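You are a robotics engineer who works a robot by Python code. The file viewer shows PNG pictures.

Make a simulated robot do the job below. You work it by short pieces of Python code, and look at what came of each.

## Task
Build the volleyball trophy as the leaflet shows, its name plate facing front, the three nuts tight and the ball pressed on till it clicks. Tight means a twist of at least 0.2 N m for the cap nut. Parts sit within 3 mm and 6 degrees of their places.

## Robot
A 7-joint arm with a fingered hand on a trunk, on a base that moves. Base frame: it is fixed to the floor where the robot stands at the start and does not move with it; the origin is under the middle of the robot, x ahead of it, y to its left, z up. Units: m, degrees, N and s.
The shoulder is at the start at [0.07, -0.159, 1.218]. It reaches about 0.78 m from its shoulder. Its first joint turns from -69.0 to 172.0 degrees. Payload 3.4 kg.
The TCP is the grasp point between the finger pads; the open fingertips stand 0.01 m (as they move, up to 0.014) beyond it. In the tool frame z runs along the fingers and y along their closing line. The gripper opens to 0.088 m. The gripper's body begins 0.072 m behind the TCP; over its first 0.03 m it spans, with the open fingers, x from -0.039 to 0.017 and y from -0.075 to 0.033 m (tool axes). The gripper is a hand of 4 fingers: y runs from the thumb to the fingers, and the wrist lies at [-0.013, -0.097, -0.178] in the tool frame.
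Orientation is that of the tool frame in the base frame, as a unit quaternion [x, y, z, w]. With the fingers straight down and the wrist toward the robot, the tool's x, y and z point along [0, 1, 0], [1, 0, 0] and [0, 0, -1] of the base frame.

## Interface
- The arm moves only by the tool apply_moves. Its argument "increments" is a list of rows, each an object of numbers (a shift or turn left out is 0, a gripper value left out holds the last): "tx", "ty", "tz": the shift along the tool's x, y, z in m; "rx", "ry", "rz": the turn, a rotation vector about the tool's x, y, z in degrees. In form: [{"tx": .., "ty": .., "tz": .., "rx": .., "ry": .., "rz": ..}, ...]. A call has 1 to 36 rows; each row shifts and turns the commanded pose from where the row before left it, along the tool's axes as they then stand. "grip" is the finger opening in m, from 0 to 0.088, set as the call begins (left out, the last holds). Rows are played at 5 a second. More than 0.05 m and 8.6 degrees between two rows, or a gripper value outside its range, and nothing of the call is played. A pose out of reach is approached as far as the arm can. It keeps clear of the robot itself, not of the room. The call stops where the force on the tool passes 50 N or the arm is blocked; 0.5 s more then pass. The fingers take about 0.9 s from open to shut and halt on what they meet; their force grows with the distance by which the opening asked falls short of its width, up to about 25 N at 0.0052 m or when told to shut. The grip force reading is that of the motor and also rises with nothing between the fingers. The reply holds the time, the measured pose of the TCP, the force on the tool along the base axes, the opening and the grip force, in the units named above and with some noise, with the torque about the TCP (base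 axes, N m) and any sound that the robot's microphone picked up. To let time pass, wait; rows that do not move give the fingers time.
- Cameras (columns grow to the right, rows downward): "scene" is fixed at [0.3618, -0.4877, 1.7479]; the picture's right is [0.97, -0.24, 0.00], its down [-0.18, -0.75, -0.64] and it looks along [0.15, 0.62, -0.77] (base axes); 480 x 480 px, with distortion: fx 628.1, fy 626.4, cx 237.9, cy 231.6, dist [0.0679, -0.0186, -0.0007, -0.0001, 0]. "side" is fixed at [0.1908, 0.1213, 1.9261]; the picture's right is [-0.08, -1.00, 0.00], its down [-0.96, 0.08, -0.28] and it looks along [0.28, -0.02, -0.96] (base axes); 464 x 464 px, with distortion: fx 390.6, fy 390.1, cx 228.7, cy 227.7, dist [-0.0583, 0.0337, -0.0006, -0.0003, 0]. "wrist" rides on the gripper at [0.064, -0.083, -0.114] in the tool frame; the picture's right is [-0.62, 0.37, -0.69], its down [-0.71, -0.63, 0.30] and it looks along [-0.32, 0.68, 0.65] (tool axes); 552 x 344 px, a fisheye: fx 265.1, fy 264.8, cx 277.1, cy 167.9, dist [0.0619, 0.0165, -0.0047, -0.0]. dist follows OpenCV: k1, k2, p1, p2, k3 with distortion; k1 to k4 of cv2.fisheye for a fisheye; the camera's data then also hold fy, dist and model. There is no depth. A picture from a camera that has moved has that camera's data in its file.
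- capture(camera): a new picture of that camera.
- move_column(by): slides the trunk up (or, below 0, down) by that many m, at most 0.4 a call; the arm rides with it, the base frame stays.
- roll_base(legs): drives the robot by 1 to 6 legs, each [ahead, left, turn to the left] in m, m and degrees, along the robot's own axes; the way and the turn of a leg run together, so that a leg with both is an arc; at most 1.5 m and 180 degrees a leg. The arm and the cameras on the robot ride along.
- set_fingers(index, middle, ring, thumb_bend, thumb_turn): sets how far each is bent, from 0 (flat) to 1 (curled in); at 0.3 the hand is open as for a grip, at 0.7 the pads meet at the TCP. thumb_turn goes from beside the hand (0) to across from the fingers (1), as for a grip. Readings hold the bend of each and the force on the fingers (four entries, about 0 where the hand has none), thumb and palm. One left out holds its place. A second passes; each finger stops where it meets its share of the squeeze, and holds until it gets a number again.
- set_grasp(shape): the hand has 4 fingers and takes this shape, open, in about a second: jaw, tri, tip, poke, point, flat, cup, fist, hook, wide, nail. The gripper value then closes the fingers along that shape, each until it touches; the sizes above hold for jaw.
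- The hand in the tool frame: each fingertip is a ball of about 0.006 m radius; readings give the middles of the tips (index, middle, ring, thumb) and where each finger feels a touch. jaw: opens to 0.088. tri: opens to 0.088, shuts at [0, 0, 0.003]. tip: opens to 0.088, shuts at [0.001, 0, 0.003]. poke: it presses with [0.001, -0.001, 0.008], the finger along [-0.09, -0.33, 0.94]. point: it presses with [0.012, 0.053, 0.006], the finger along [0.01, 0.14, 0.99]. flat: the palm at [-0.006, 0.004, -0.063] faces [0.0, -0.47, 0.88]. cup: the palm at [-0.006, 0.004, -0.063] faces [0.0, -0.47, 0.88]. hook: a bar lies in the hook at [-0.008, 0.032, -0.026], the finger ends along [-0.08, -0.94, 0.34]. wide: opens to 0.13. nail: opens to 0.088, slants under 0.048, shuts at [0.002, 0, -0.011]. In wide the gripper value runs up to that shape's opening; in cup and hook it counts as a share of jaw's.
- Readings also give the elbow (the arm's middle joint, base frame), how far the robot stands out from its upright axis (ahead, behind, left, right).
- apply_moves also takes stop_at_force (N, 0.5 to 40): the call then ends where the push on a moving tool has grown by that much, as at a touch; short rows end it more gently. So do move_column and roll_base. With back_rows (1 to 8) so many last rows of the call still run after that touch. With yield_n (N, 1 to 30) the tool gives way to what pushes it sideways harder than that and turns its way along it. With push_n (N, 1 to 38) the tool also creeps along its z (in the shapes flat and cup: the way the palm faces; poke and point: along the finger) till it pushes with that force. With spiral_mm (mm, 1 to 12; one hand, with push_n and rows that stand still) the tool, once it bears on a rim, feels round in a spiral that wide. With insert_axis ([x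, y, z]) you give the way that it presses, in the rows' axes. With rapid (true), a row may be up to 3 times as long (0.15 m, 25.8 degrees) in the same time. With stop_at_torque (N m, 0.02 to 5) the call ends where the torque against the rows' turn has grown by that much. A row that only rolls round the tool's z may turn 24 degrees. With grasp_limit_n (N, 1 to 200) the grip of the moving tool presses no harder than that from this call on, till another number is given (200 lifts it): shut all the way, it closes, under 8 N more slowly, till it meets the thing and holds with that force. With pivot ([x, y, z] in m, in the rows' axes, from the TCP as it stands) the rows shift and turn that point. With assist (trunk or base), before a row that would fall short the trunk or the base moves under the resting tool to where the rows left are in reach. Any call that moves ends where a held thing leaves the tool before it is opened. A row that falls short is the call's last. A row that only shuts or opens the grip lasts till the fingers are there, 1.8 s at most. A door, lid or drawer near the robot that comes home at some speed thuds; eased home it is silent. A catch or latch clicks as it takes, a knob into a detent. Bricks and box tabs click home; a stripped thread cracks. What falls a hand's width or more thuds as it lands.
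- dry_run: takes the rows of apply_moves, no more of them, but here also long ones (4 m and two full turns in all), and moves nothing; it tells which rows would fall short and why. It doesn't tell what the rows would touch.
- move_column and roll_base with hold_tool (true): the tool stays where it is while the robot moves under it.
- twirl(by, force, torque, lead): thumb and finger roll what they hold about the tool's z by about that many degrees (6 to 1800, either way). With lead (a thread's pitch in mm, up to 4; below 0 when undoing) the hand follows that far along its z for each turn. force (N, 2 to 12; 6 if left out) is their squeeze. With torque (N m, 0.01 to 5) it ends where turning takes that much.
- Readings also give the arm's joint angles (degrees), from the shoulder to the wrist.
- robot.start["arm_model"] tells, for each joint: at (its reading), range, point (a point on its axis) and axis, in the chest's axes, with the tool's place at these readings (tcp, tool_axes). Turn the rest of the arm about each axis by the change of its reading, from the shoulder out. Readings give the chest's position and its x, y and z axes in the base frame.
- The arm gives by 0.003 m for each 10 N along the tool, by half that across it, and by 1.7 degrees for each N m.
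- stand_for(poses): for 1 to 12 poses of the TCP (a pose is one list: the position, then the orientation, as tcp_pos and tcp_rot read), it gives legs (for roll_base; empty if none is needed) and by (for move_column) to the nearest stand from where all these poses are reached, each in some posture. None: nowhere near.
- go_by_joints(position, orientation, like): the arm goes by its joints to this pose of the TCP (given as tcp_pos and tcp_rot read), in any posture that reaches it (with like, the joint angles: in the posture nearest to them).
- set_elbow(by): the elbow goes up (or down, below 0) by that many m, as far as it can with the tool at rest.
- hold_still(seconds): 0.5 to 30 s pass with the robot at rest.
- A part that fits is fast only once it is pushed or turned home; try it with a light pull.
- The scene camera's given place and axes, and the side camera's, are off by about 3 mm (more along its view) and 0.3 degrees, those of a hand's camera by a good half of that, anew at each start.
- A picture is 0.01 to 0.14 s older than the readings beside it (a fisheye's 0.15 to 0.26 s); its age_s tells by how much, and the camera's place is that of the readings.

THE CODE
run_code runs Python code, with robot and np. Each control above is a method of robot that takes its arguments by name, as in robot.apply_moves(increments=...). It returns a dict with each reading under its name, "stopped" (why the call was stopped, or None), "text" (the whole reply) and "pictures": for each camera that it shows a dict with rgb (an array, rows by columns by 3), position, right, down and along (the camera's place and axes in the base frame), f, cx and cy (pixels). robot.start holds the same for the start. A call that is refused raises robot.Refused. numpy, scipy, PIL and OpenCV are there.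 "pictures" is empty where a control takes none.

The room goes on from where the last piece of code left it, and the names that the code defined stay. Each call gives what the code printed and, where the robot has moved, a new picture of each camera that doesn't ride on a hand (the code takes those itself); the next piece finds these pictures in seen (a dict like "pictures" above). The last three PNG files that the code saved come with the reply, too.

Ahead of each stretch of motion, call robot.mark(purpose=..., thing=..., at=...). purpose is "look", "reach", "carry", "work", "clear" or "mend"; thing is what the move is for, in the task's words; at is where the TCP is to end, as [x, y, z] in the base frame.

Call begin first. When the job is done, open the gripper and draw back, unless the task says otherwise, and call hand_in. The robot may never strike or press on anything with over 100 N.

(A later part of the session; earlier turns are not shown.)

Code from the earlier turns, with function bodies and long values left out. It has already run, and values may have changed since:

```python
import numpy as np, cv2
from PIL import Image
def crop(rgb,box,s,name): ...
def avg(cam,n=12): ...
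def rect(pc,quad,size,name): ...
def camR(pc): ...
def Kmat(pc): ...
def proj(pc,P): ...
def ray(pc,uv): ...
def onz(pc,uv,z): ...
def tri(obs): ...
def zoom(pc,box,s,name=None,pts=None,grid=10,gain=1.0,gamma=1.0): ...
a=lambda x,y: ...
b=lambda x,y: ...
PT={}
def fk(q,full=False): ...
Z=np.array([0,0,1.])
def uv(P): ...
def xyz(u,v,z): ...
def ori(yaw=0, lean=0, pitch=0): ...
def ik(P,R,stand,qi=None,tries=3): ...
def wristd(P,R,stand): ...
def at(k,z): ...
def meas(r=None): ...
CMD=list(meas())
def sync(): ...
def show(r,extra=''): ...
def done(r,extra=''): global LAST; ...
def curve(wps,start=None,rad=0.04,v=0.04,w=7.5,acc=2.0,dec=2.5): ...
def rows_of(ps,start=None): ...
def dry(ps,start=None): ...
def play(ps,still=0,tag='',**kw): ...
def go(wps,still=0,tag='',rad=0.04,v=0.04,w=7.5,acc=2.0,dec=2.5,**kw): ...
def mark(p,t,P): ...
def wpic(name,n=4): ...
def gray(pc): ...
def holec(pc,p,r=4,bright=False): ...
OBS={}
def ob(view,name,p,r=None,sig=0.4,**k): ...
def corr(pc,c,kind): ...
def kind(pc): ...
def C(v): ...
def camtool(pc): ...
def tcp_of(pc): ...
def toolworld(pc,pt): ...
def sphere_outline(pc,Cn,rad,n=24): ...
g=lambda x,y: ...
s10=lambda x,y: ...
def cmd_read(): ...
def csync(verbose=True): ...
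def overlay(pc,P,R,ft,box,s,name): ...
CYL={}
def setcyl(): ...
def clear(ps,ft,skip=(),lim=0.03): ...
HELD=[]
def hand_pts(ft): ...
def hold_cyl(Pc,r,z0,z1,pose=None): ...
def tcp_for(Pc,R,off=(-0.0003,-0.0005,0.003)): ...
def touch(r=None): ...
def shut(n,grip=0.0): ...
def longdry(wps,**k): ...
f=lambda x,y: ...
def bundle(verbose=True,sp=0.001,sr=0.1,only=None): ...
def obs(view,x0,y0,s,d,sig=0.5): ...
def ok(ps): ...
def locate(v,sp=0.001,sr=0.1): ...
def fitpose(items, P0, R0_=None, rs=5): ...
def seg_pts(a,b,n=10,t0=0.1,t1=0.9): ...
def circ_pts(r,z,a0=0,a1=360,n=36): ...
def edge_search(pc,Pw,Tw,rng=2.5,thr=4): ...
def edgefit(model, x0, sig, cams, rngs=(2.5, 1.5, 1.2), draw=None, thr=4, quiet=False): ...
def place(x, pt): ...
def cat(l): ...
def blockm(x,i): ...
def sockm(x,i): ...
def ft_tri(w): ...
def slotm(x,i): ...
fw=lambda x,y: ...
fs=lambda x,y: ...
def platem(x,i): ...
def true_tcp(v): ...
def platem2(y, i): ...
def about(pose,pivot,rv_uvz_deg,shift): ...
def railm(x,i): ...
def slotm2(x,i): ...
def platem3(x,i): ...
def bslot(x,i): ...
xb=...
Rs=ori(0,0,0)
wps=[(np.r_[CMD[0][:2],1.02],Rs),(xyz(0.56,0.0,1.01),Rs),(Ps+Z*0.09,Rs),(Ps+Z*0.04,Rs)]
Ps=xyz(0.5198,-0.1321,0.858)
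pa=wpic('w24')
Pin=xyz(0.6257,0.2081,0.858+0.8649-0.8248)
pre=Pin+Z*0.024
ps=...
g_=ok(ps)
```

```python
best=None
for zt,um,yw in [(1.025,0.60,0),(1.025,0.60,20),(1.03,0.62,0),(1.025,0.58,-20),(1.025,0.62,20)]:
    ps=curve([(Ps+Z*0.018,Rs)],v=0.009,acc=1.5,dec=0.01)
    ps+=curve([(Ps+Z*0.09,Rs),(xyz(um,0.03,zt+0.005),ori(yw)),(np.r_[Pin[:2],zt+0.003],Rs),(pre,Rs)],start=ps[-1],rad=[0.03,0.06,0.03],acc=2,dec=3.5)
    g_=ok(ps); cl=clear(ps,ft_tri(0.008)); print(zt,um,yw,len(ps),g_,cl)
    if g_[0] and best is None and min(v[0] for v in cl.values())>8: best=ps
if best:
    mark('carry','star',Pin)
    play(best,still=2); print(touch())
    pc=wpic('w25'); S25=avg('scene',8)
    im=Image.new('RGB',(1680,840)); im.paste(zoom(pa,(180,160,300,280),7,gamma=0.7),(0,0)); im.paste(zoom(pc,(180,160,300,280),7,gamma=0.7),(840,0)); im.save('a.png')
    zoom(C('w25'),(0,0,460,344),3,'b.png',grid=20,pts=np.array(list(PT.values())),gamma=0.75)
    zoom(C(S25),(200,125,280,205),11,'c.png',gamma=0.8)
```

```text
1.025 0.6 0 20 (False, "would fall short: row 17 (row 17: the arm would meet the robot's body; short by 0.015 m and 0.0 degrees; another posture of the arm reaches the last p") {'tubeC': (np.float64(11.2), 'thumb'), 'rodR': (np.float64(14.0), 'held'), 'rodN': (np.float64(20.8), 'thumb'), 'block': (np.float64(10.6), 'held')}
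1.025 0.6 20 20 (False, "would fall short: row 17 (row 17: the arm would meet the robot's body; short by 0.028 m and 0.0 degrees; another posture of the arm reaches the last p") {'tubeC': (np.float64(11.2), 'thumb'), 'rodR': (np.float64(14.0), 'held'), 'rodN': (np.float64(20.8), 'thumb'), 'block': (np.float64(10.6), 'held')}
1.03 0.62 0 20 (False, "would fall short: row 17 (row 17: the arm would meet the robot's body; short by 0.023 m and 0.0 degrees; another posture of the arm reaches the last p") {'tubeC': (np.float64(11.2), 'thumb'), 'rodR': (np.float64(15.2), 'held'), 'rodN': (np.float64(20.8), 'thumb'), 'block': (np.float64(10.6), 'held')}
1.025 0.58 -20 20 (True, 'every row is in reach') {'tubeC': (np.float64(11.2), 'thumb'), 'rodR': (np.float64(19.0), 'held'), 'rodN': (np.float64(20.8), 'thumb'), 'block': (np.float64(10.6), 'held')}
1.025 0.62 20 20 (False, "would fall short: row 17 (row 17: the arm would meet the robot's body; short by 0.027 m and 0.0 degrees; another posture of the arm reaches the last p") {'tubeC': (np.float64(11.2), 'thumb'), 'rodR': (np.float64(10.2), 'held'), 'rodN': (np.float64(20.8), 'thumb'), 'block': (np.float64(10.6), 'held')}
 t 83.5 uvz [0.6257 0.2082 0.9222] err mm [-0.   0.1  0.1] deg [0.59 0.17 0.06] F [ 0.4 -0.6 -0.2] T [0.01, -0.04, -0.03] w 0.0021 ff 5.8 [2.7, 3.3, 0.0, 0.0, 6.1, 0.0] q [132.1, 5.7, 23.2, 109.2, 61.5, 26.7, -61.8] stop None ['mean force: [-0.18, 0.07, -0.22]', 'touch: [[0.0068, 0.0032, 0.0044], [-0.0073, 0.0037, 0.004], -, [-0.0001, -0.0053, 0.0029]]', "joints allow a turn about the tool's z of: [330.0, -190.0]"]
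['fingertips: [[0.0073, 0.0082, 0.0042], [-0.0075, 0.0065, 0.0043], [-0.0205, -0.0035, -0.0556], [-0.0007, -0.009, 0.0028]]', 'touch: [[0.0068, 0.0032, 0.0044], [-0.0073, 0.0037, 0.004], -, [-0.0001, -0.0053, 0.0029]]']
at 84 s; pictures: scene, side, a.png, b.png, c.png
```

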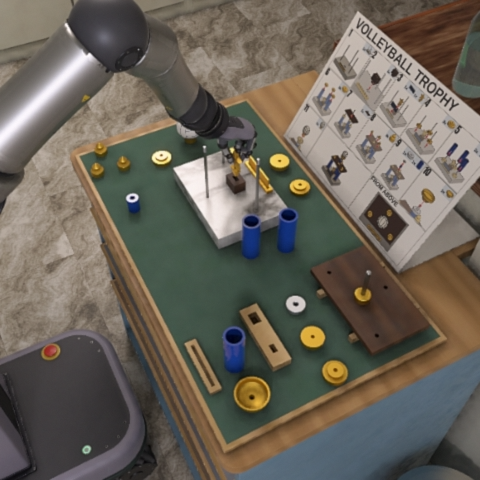

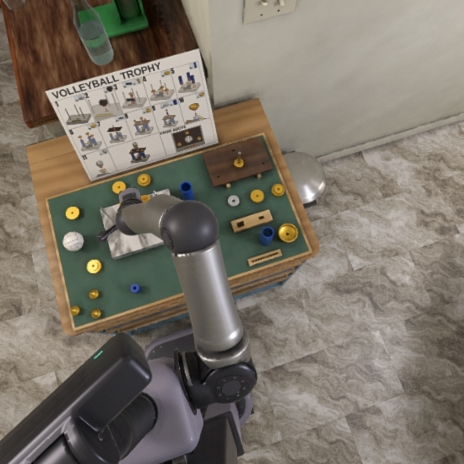

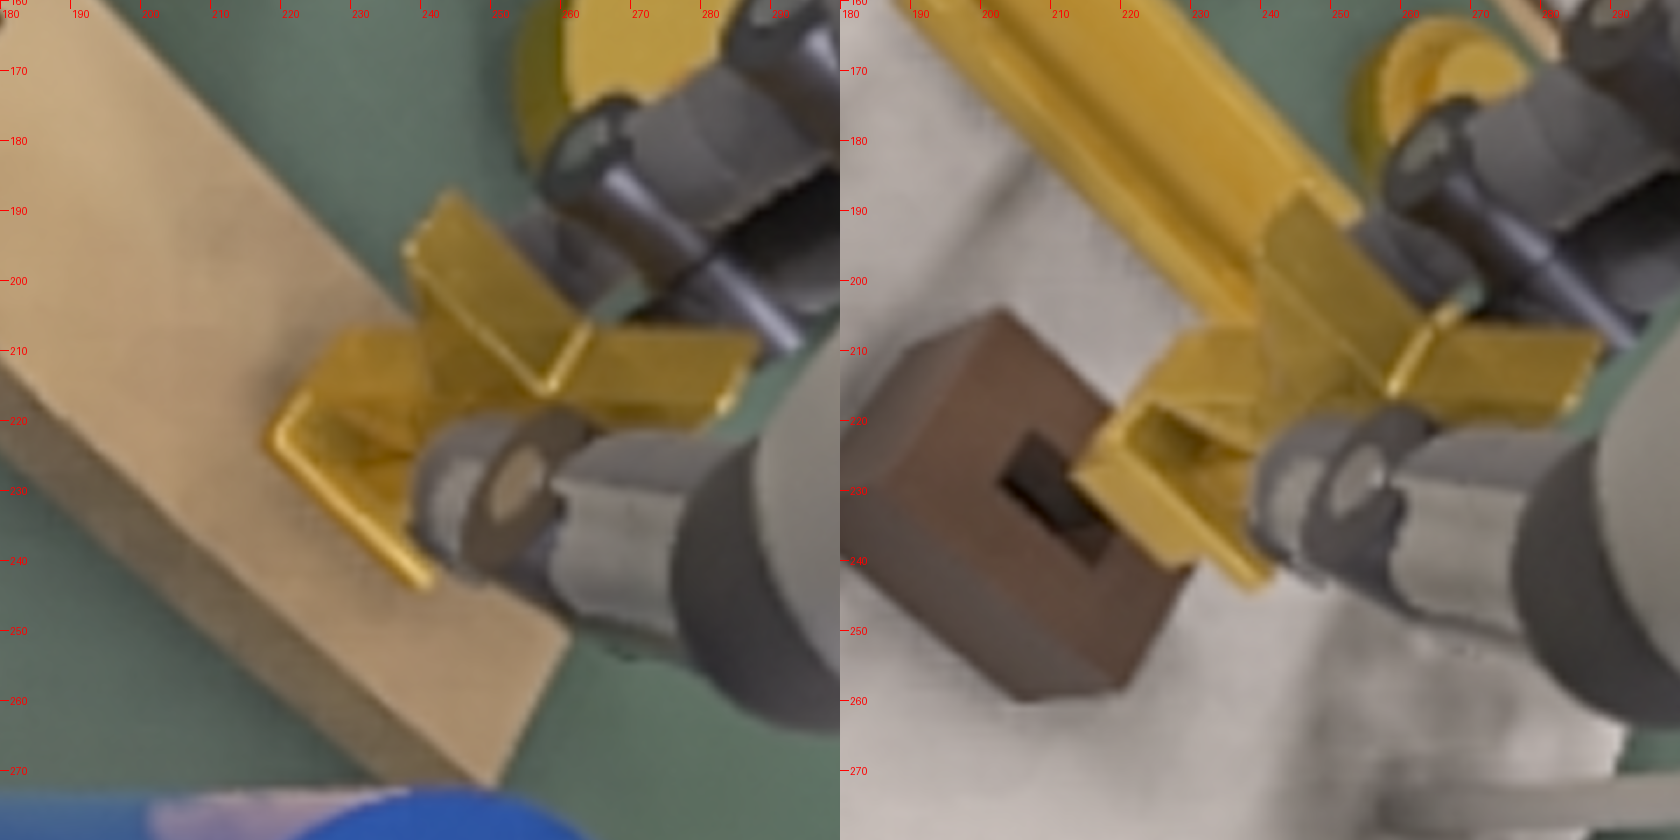

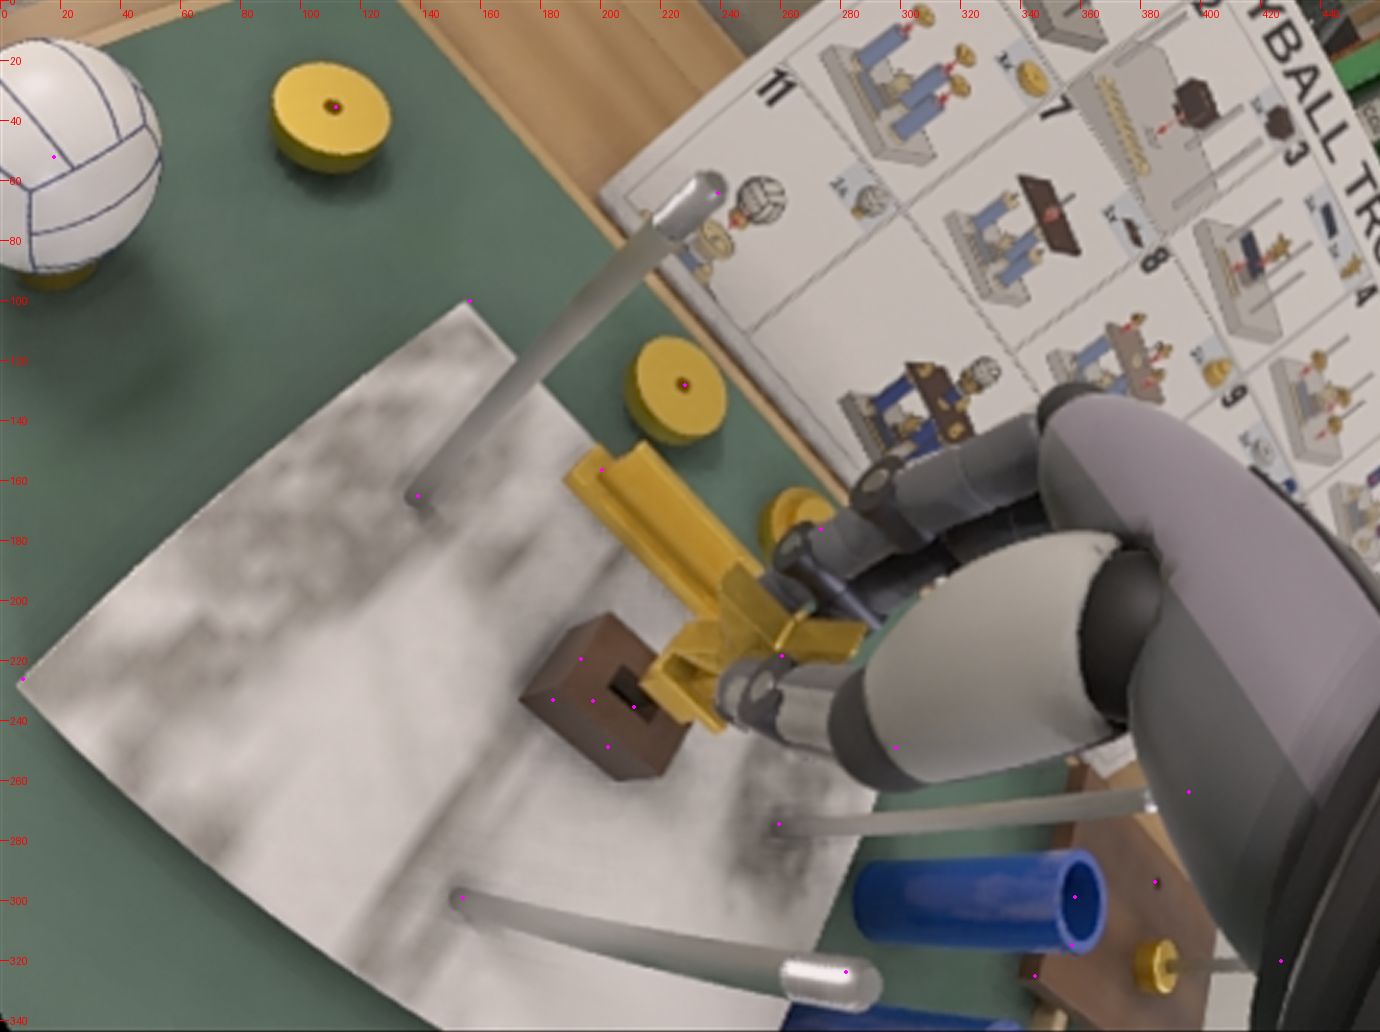

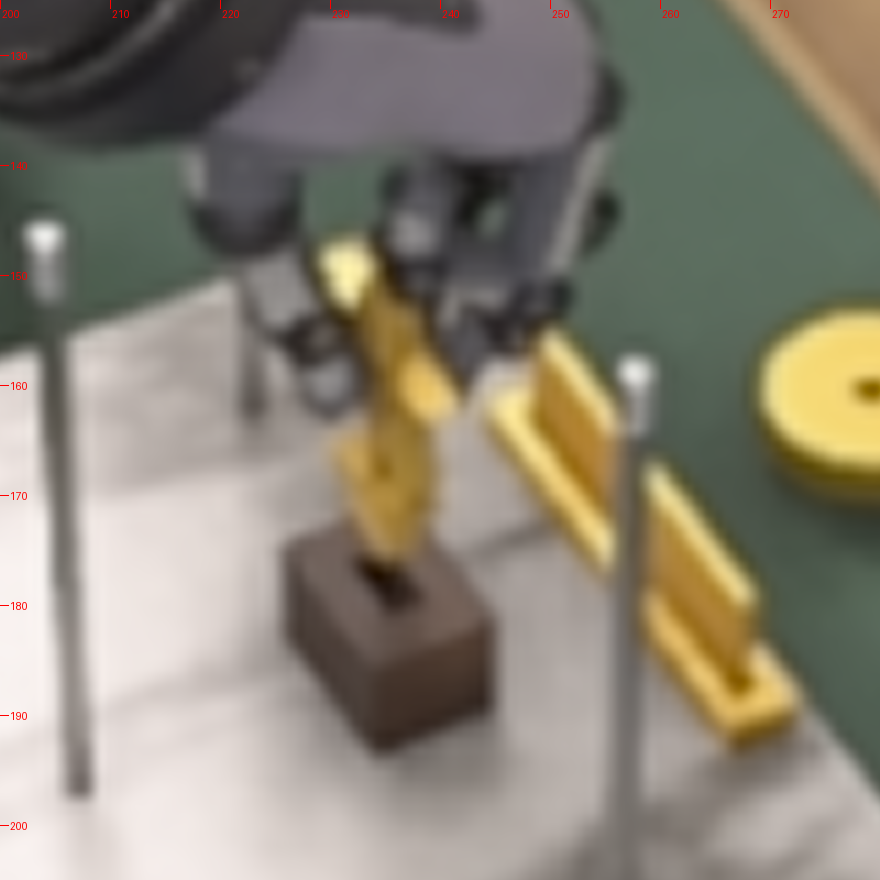

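```python
def autoloc(v,names,r=6,sig=0.4,extra=None):
    for n in names:
        pc=C(v); p=proj(pc,PT[n])[0]
        rr=r if not isinstance(names,dict) else names[n]
        if 6<p[0]<546 and 6<p[1]<338: ob(v,n,p,rr,sig)
    locate(v)
obs('w25',0,0,3,dict(baseNL=(16,686),baseFL=(466,299),rodLb=(415,496),rodNb=(460,899),rodRb=(779,826)),0.7)
autoloc('w25',dict(capA=5,capB=5,h2=4))
def holderm(x,i):
    a,b=x[6:8]; return place(x,cat([seg_pts((a,b,0),(-a,b,0),6),seg_pts((a,b,0),(a,-b,0)),seg_pts((-a,b,0),(-a,-b,0)),seg_pts((a,-b,0),(-a,-b,0),6)]))
autoloc('w23',dict(capC=6,washer=10))
xh,sd=edgefit(holderm,[0.5197,-0.0678,0.8248,0,0,0,0.0075,0.0105],[.002]*3+[1e-4,1e-4,.02,.001,.001],[C('w23'),C('S5'),C('w6')]); print(np.round(xh,4))
zoom(C('w24'),(0,0,460,344),3,'a.png',grid=20,pts=np.vstack([list(PT.values()),holderm(xh,0)[0]]),gamma=0.75)
W=C('w25'); xb2,sd=edgefit(bslot,xb,[.002,.002,1e-4,1e-4,1e-4,.01,1e-5,1e-5],[W]); print(np.round(xb2,4))
for z in (0.852,0.854,0.856): print(z,uv(onz(C('w18'),(160+320/12,245+385/12),z)))
f=lambda x,y:(180+x/7,160+y/7)
for v,off,z in (('w24',0,0.8248+0.002),('w25',840,0.8248+0.002+0.064)):
    print(v,uv(true_tcp(v)[0]),[np.round(uv(onz(C(v),f(x-off,y),z)),4) for x,y in ([(275,436),(430,585)] if off==0 else [(1115,438),(1268,586)])])
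for z in (0.876,0.878,0.880): print(z,[np.round(uv(onz(W,f(x-840,y),z)),4) for x,y in [(1071,472),(1170,571)]])
```

```text
locate w25 [ 0.3 -0.2  1.5] [-0.   -0.01  0.07] {'baseNL': [0.2, -1.5], 'baseFL': [0.2, 0.4], 'rodLb': [-0.2, 0.3], 'rodNb': [0.1, 0.8], 'rodRb': [-0.1, 0.1], 'capA': [0.0, -0.1], 'capB': [0.1, 0.0], 'h2': [-0.3, -0.2]}
locate w23 [-0.8 -0.2  0.2] [ 0.01 -0.03  0.02] {'capC': [-0.4, 0.0], 'washer': [0.2, -0.0]}
edgefit n [29, 32, 32] med px 0.15 sd [0.04 0.07 0.14 0.1  0.1  6.35 0.04 0.07]
[ 5.197e-01 -6.840e-02  8.262e-01  0.000e+00  0.000e+00  7.000e-04
  7.900e-03  1.040e-02]
edgefit n [26] med px 0.08 sd [0.09 0.08 0.1  0.1  0.1  8.75 0.01 0.01]
[ 0.6256  0.208   0.8649 -0.      0.      0.0113  0.004   0.0074]
0.852 [0.6289675  0.20086642 0.852     ]
0.854 [0.62846782 0.20165797 0.854     ]
0.856 [0.62796813 0.20244951 0.856     ]
w24 [ 0.5192594  -0.13070904  0.85825003] [array([ 0.5157, -0.1234,  0.8268]), array([ 0.5152, -0.1455,  0.8268])]
w25 [0.6254041  0.20871056 0.92167214] [array([0.6213, 0.2164, 0.8908]), array([0.6207, 0.1948, 0.8908])]
0.876 [array([0.623 , 0.2128, 0.876 ]), array([0.6221, 0.1979, 0.876 ])]
0.878 [array([0.622 , 0.2136, 0.878 ]), array([0.6212, 0.1988, 0.878 ])]
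0.88 [array([0.621 , 0.2143, 0.88  ]), array([0.6202, 0.1997, 0.88  ])]
at 84 s; pictures: a.png
```

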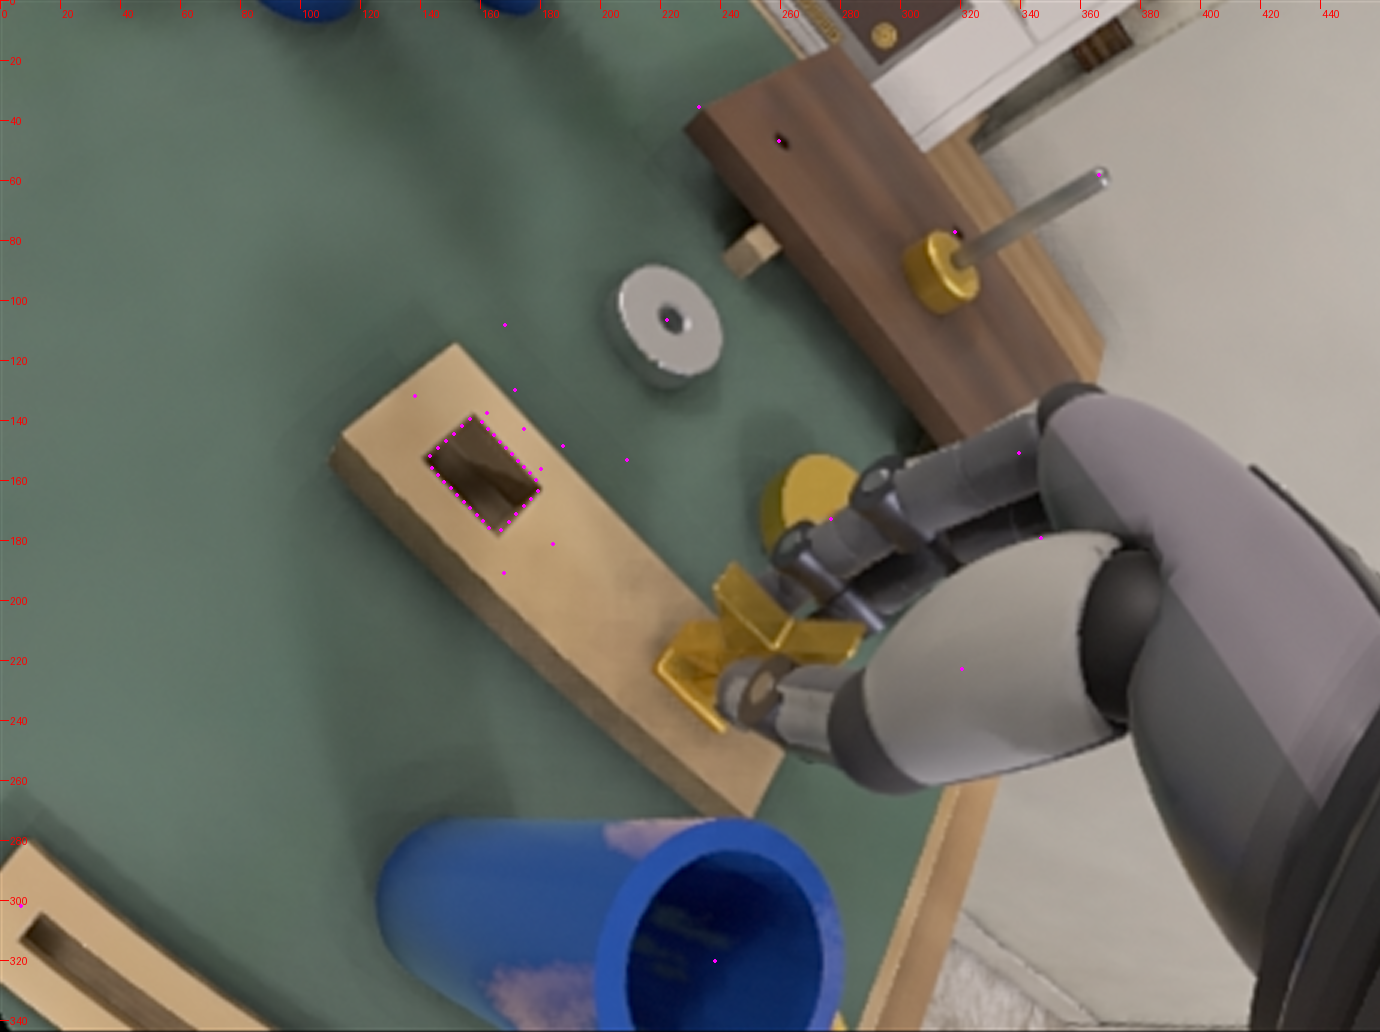

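```python
p=holec(S25,proj(C(S25),xyz(0.5197,-0.133,0.826))[0],6); print(uv(onz(C(S25),p,0.826)))
xh2,sd=edgefit(holderm,[0.5197,-0.133,0.826,0,0,0,0.0042,0.0074],[.002,.002,1e-4,1e-4,1e-4,.01,.001,.001],[C(S25)]); print(np.round(xh2,4))
xh1,sd=edgefit(holderm,[0.5197,-0.068,0.826,0,0,0,0.0078,0.0105],[.002,.002,1e-4,1e-4,1e-4,.01,.001,.001],[C(S25)]); print(np.round(xh1,4))
for n,s_ in zip(('qNL','qFL','qFR','qNR'),((-1,1),(1,1),(1,-1),(-1,-1))): PT[n]=xyz(xh1[0]+s_[0]*0.0078,xh1[1]+s_[1]*0.0105,0.826)
obs('w24',0,0,3,dict(qNL=(422,458),qFL=(474,412),qFR=(543,488),qNR=(497,537),stud=(1102,178)),0.5)
autoloc('w24',dict(washer=8,h1=5))
for k in [k for k in OBS if k[0]=='w24' and k[1].startswith('q')]: del OBS[k]
def transfer(v0,v1,P):
    a,b=C(v0),C(v1); return b['position']+camR(b).T@camR(a)@(P-a['position'])
for L in (0.011,0.012,0.013):
    t=transfer('w24','w25',xyz(xh2[0],xh2[1],0.826-L)); print(L,np.round(uv(t),4),np.round(proj(W,[t+xyz(-.0035,.0069,0),t+xyz(-.0035,-.0069,0)]),1).tolist(),f(1071-840,472),f(1170-840,571))
```

```text
[ 0.51890865 -0.13297781  0.826     ]
edgefit n [32] med px 0.09 sd [ 0.13  0.18  0.1   0.1   0.1  10.17  0.13  0.17]
[ 0.5193 -0.1327  0.826  -0.      0.      0.0022  0.0043  0.0077]
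edgefit n [32] med px 0.01 sd [0.13 0.2  0.1  0.1  0.1  9.   0.12 0.19]
[ 5.192e-01 -6.790e-02  8.260e-01 -0.000e+00  0.000e+00  6.000e-04
  7.700e-03  1.070e-02]
locate w24 [-0.8  0.1  0.3] [ 0.06 -0.01 -0.09] {'qNL': [0.6, 0.4], 'qFL': [-0.0, 0.9], 'qFR': [-0.3, -0.2], 'qNR': [0.0, -0.6], 'stud': [0.1, -0.6], 'washer': [-0.3, 0.1], 'h1': [-0.1, -0.1]}
0.011 [0.6254 0.2068 0.8792] [[213.6, 227.2], [227.4, 239.6]] (213.0, 227.42857142857144) (227.14285714285714, 241.57142857142856)
0.012 [0.6254 0.2068 0.8782] [[212.9, 227.4], [226.6, 239.8]] (213.0, 227.42857142857144) (227.14285714285714, 241.57142857142856)
0.013 [0.6254 0.2068 0.8772] [[212.1, 227.6], [225.9, 239.9]] (213.0, 227.42857142857144) (227.14285714285714, 241.57142857142856)
at 84 s; pictures: none, as the robot has not moved
```

```python
P0_=CMD[0].copy(); d=xyz(0.0003,0.0014,0)
ps=[(P0_+d*0.8-Z*0.004,CMD[1]),(P0_+d-Z*0.008,CMD[1])]+[(P0_+d-Z*z,CMD[1]) for z in (0.011,0.0135,0.016,0.019,0.022,0.024,0.0255,0.0265)]
r=play(ps,still=1,stop_at_force=3.0); print(touch())
pc=wpic('w26'); S26=avg('scene',6)
zoom(pc,(180,160,300,280),7,'a.png',gamma=0.7); zoom(C(S26),(200,125,280,205),11,'b.png',gamma=0.8)
```

```text
t 85.4 uvz [0.6259 0.2086 0.9075] err mm [-0.1 -0.9 11.9] deg [0.59 0.17 0.06] F [ 0.1 -0.2 -0.1] T [0.0, 0.01, 0.0] w 0.0045 ff 5.8 [3.5, 3.5, 0.0, 0.0, 7.1, 0.0] q [129.4, 6.0, 23.5, 108.3, 58.2, 27.9, -59.5] stop stopped in row 7: the force on the tool changed by as much as was asked; the commanded pose now lies on the row's line, as far along as the tool got ['touch: [[0.0079, 0.0044, 0.0033], [-0.0073, 0.0035, 0.0018], -, [0.0013, -0.0049, 0.0024]]', "joints allow a turn about the tool's z of: [330.0, -190.0]", "stopped in row 7: the force on the tool changed by as much as was asked; the commanded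 pose now lies on the row's line, as far along as the tool got"]
['fingertips: [[0.0088, 0.0078, 0.0036], [-0.0075, 0.0065, 0.0043], [-0.0209, -0.0034, -0.0553], [0.0009, -0.0083, 0.0022]]', 'touch: [[0.0079, 0.0044, 0.0033], [-0.0073, 0.0035, 0.0018], -, [0.0013, -0.0049, 0.0024]]']
at 85 s; pictures: scene, side, a.png, b.png
```

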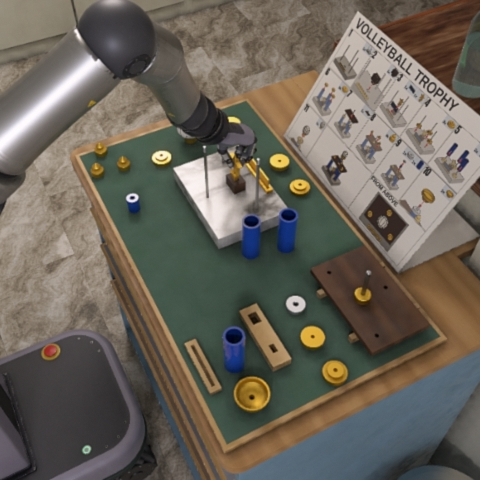

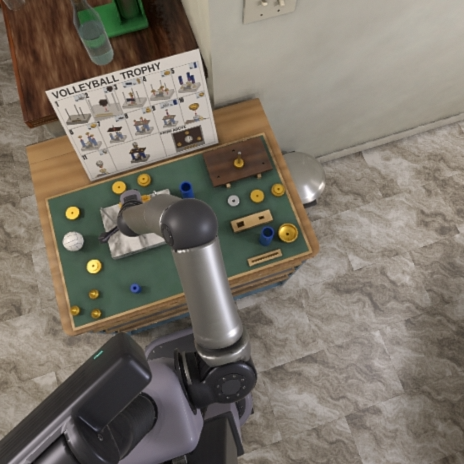

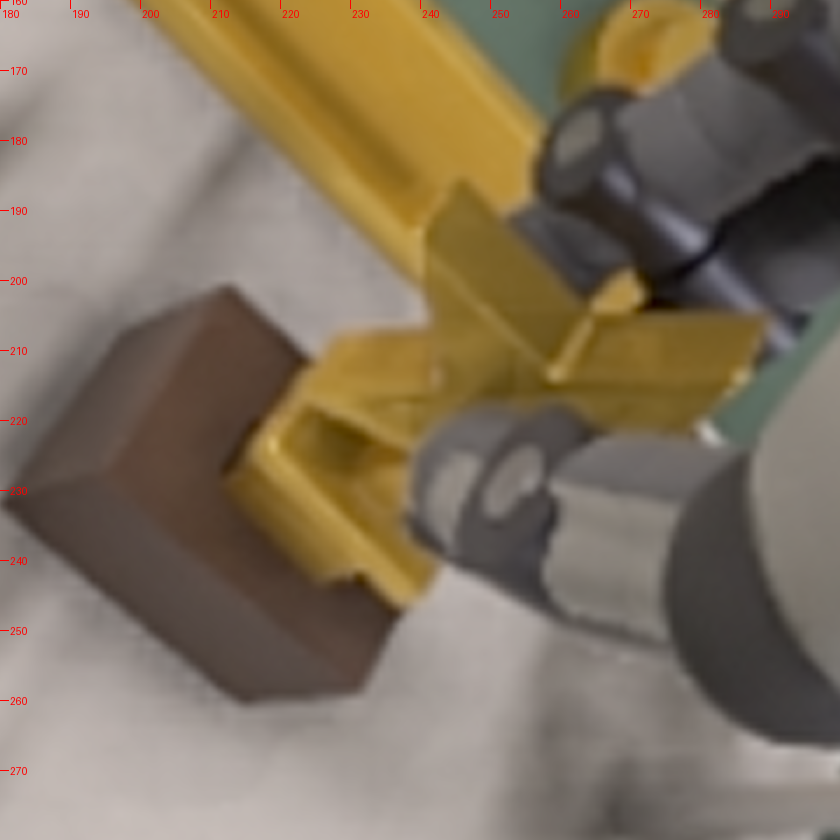

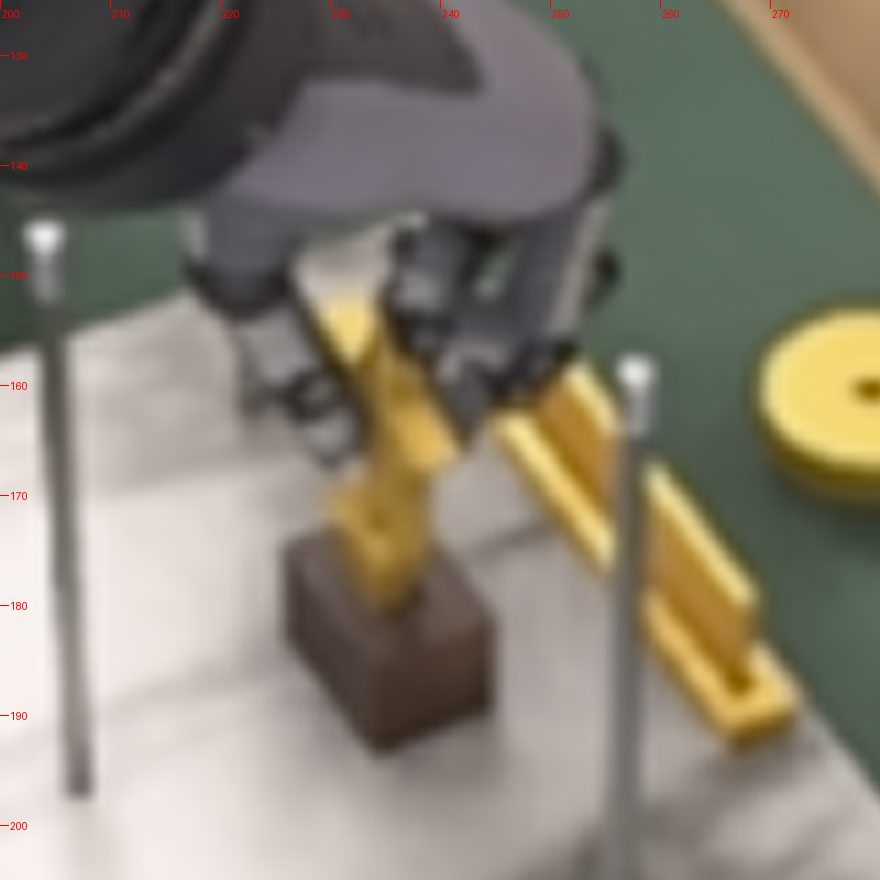

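```python
csync()
obs('w26',180,160,7,dict(),0.5)
autoloc('w26',dict(capA=5,capB=5,h2=4)); W=C('w26')
def btop(x,i):
    a,b=0.013,0.0177; return place(x,cat([seg_pts((a,b,0),(-a,b,0),10),seg_pts((a,b,0),(a,-b,0),5,.03,.3),seg_pts((-a,b,0),(-a,-b,0),12),seg_pts((a,-b,0),(-a,-b,0),5,.6,.95)]))
xb0,_=edgefit(btop,xb[:6],[.002,.002,1e-4,1e-4,1e-4,.02],[C('w25')]); print(np.round(xb0,4))
xb3,_=edgefit(btop,xb[:6],[.002,.002,1e-4,1e-4,1e-4,.02],[W]); print(np.round(xb3,4))
xs_=xb.copy(); xs_[:2]+=xb3[:2]-xb0[:2]
print([np.round(uv(onz(W,f(x,y),0.8649)),4) for x,y in [(228,487),(325,583)]], 'slot near edge',xs_[0]-xs_[6],xs_[1]+xs_[7],xs_[1]-xs_[7])
zoom(W,(200,205,250,255),18,'a.png',pts=bslot(xs_,0)[0],gamma=0.7,grid=5)
```

```text
csync [0.4 1.4 0.8] [-0.51 -0.24 -0.04] 0.0011 20
locate w26 [0.7 1.1 1. ] [-0.03  0.01  0.02] {'capA': [-0.0, 0.0], 'capB': [0.3, 0.2], 'h2': [-0.2, -0.1]}
edgefit n [25] med px 0.24 sd [0.13 0.16 0.11 0.1  0.1  9.85]
[0.6256 0.2075 0.8649 0.     0.     0.0464]
edgefit n [30] med px 0.25 sd [ 0.14  0.1   0.12  0.1   0.1  11.16]
[0.6259 0.208  0.8649 0.     0.     0.0465]
[array([0.6207, 0.2141, 0.8649]), array([0.6199, 0.1998, 0.8649])] slot near edge 0.6219491875868995 0.21598925433581498 0.20116635364713262
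at 85 s; pictures: scene, side, a.png
```

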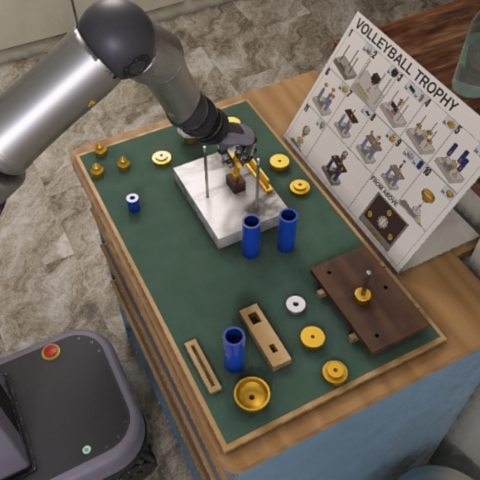

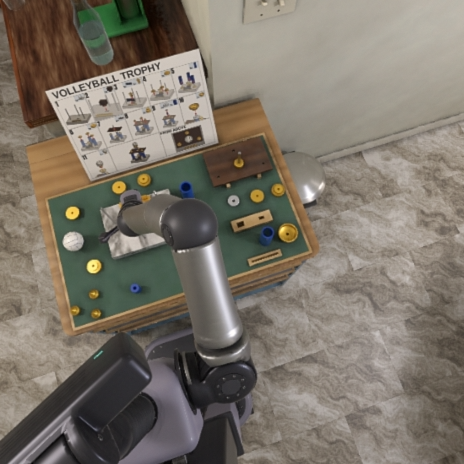

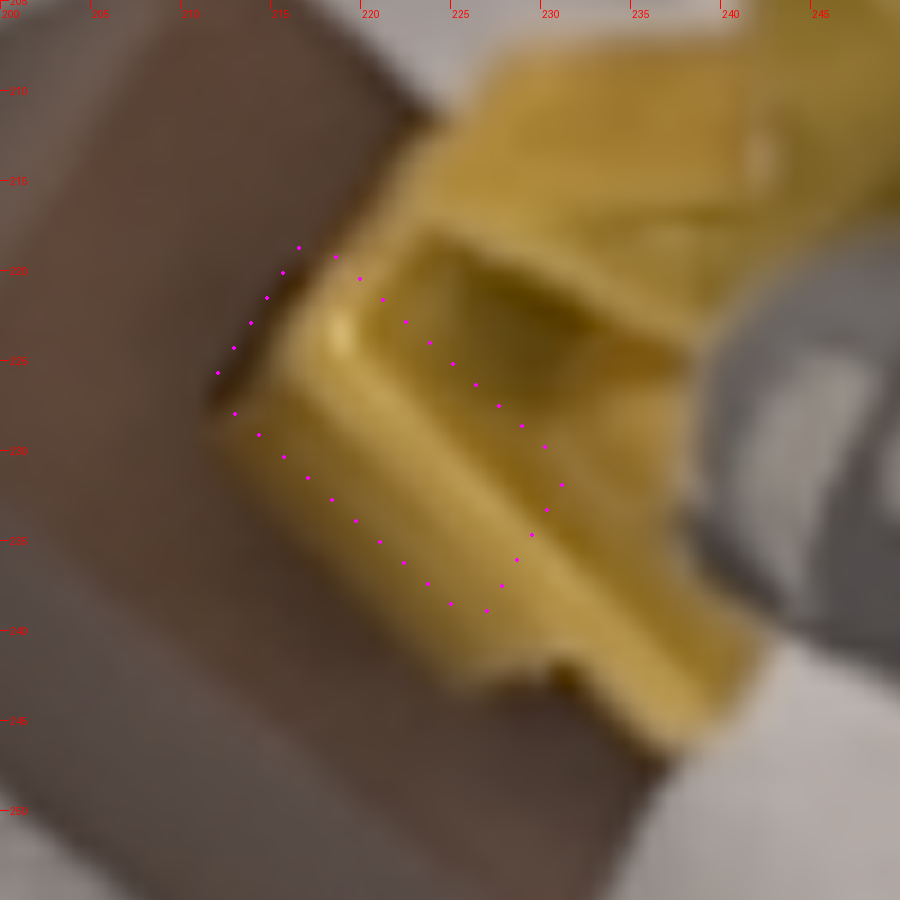

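```python
piv=CMD[0]-Z*0.003
t0=(CMD[0]+Z*0.0006,CMD[1])
t1=about(t0,piv,[0.6,-2.4,2.3],xyz(0.0003,0.0009,0.0))
ps=[t0,t1,t1]+[(t1[0]-Z*z,t1[1]) for z in (0.0012,0.003,0.005,0.008,0.011,0.0125,0.0135)]
r=play(ps,still=1,stop_at_force=3.0); print(touch())
pc=wpic('w27'); S27=avg('scene',6)
zoom(pc,(180,160,300,280),7,'a.png',gamma=0.7); zoom(C(S27),(200,125,280,205),11,'b.png',gamma=0.8)
```

```text
t 87.2 uvz [0.6262 0.2112 0.9092] err mm [-0.2  0.5 13.8] deg [ 0.09  0.01 -0.13] F [ 0.1 -0.2  1.7] T [0.03, 0.0, 0.01] w 0.0046 ff 5.9 [3.6, 3.5, 0.0, 0.0, 7.1, 0.0] q [128.3, 8.8, 25.0, 110.2, 49.4, 30.8, -55.5] stop stopped in row 7: the force on the tool changed by as much as was asked; the commanded pose now lies on the row's line, as far along as the tool got ['touch: [[0.008, 0.0045, 0.0025], [-0.0069, 0.0033, 0.0029], -, [0.0011, -0.0051, 0.0024]]', "joints allow a turn about the tool's z of: [330.0, -200.0]", "stopped in row 7: the force on the tool changed by as much as was asked; the commanded pose now lies on the row's line, as far along as the tool got"]
['fingertips: [[0.0088, 0.0078, 0.0036], [-0.0075, 0.0065, 0.0043], [-0.0209, -0.0034, -0.0553], [0.0009, -0.0083, 0.0022]]', 'touch: [[0.008, 0.0045, 0.0025], [-0.0069, 0.0033, 0.0029], -, [0.0011, -0.0051, 0.0024]]']
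at 87 s; pictures: scene, side, a.png, b.png
```

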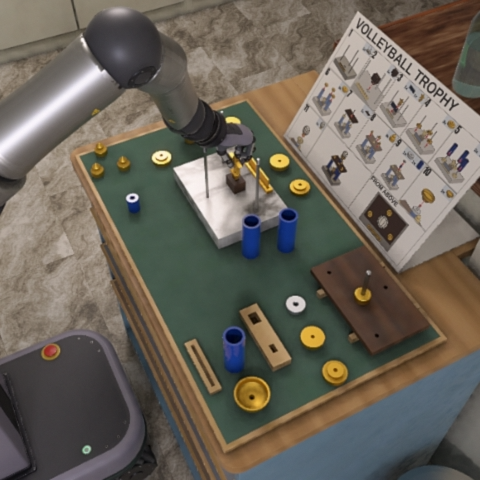

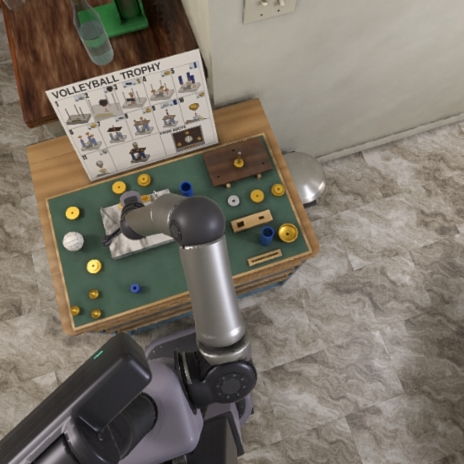

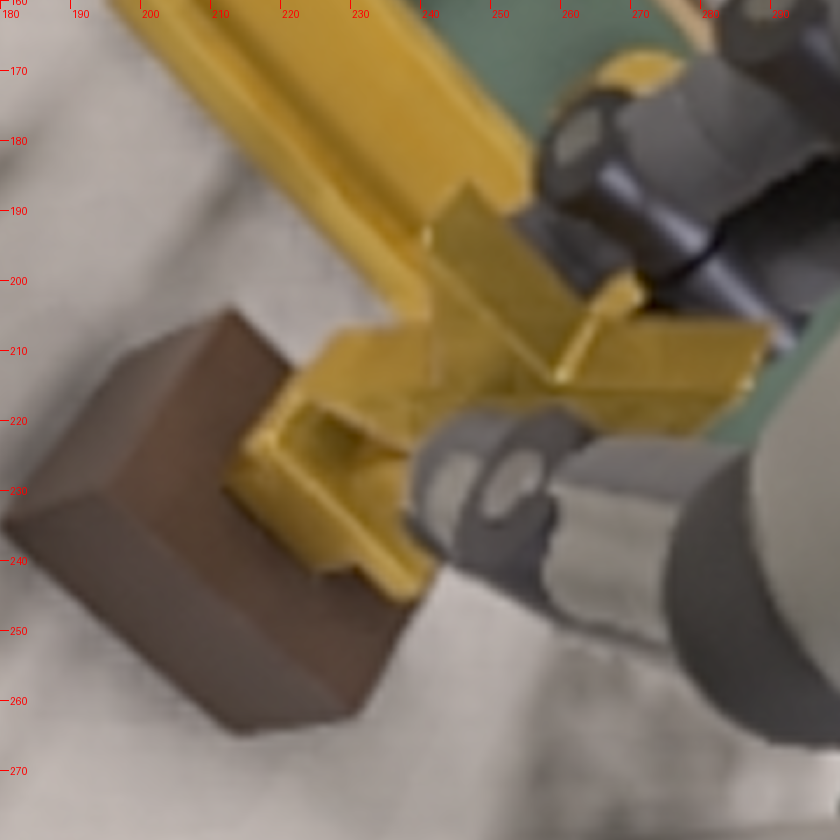

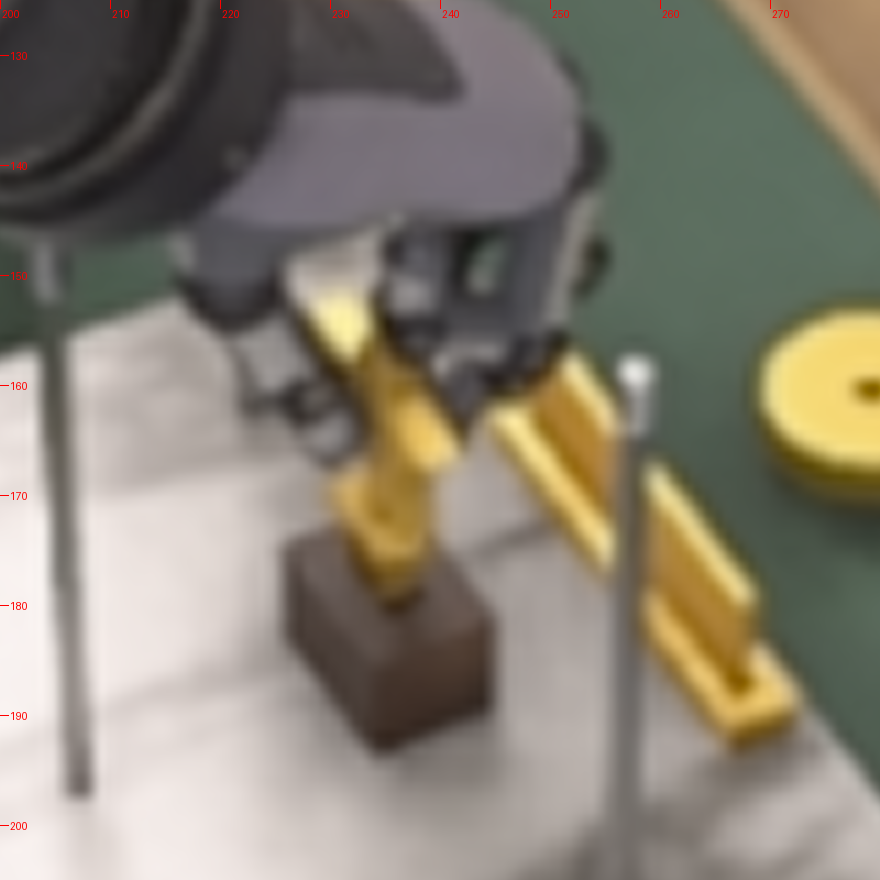

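```python
csync()
autoloc('w27',dict(capA=5,capB=5,h2=4)); W=C('w27')
xb3,_=edgefit(btop,xb[:6],[.002,.002,1e-4,1e-4,1e-4,.02],[W]); print(np.round(xb3,4))
xs_=xb.copy(); xs_[:2]+=xb3[:2]-xb0[:2]
print([np.round(uv(onz(W,f(x,y),0.8649)),4) for x,y in [(226,482),(318,573)]], 'slot near edge',xs_[0]-xs_[6],xs_[1]+xs_[7],xs_[1]-xs_[7])
zoom(W,(200,205,250,255),18,'a.png',pts=bslot(xs_,0)[0],gamma=0.7,grid=5)
S27=avg('scene',16)
im=Image.new('RGB',(1500,750)); im.paste(zoom(C(S27),(222,164,247,189),30,pts=bslot(xb,0)[0],gamma=0.7,grid=5),(0,0)); im.paste(zoom(C(S26),(222,164,247,189),30,pts=bslot(xb,0)[0],gamma=0.7,grid=5),(750,0)); im.save('b.png')
```

```text
csync [-0.1 -0.2 -1.3] [-0.07  0.06  0.11] 0.0011 20
locate w27 [0.2 0.3 0.3] [ 0.01 -0.02  0.02] {'capA': [-0.1, -0.1], 'capB': [0.3, 0.2], 'h2': [-0.2, -0.1]}
edgefit n [31] med px 0.2 sd [0.13 0.11 0.13 0.1  0.1  9.53]
[0.6262 0.2081 0.8649 0.     0.     0.0532]
[array([0.6229, 0.2157, 0.8649]), array([0.6227, 0.2022, 0.8649])] slot near edge 0.6222292657513088 0.21609612701074324 0.20127322632206088
at 87 s; pictures: scene, side, a.png, b.png
```

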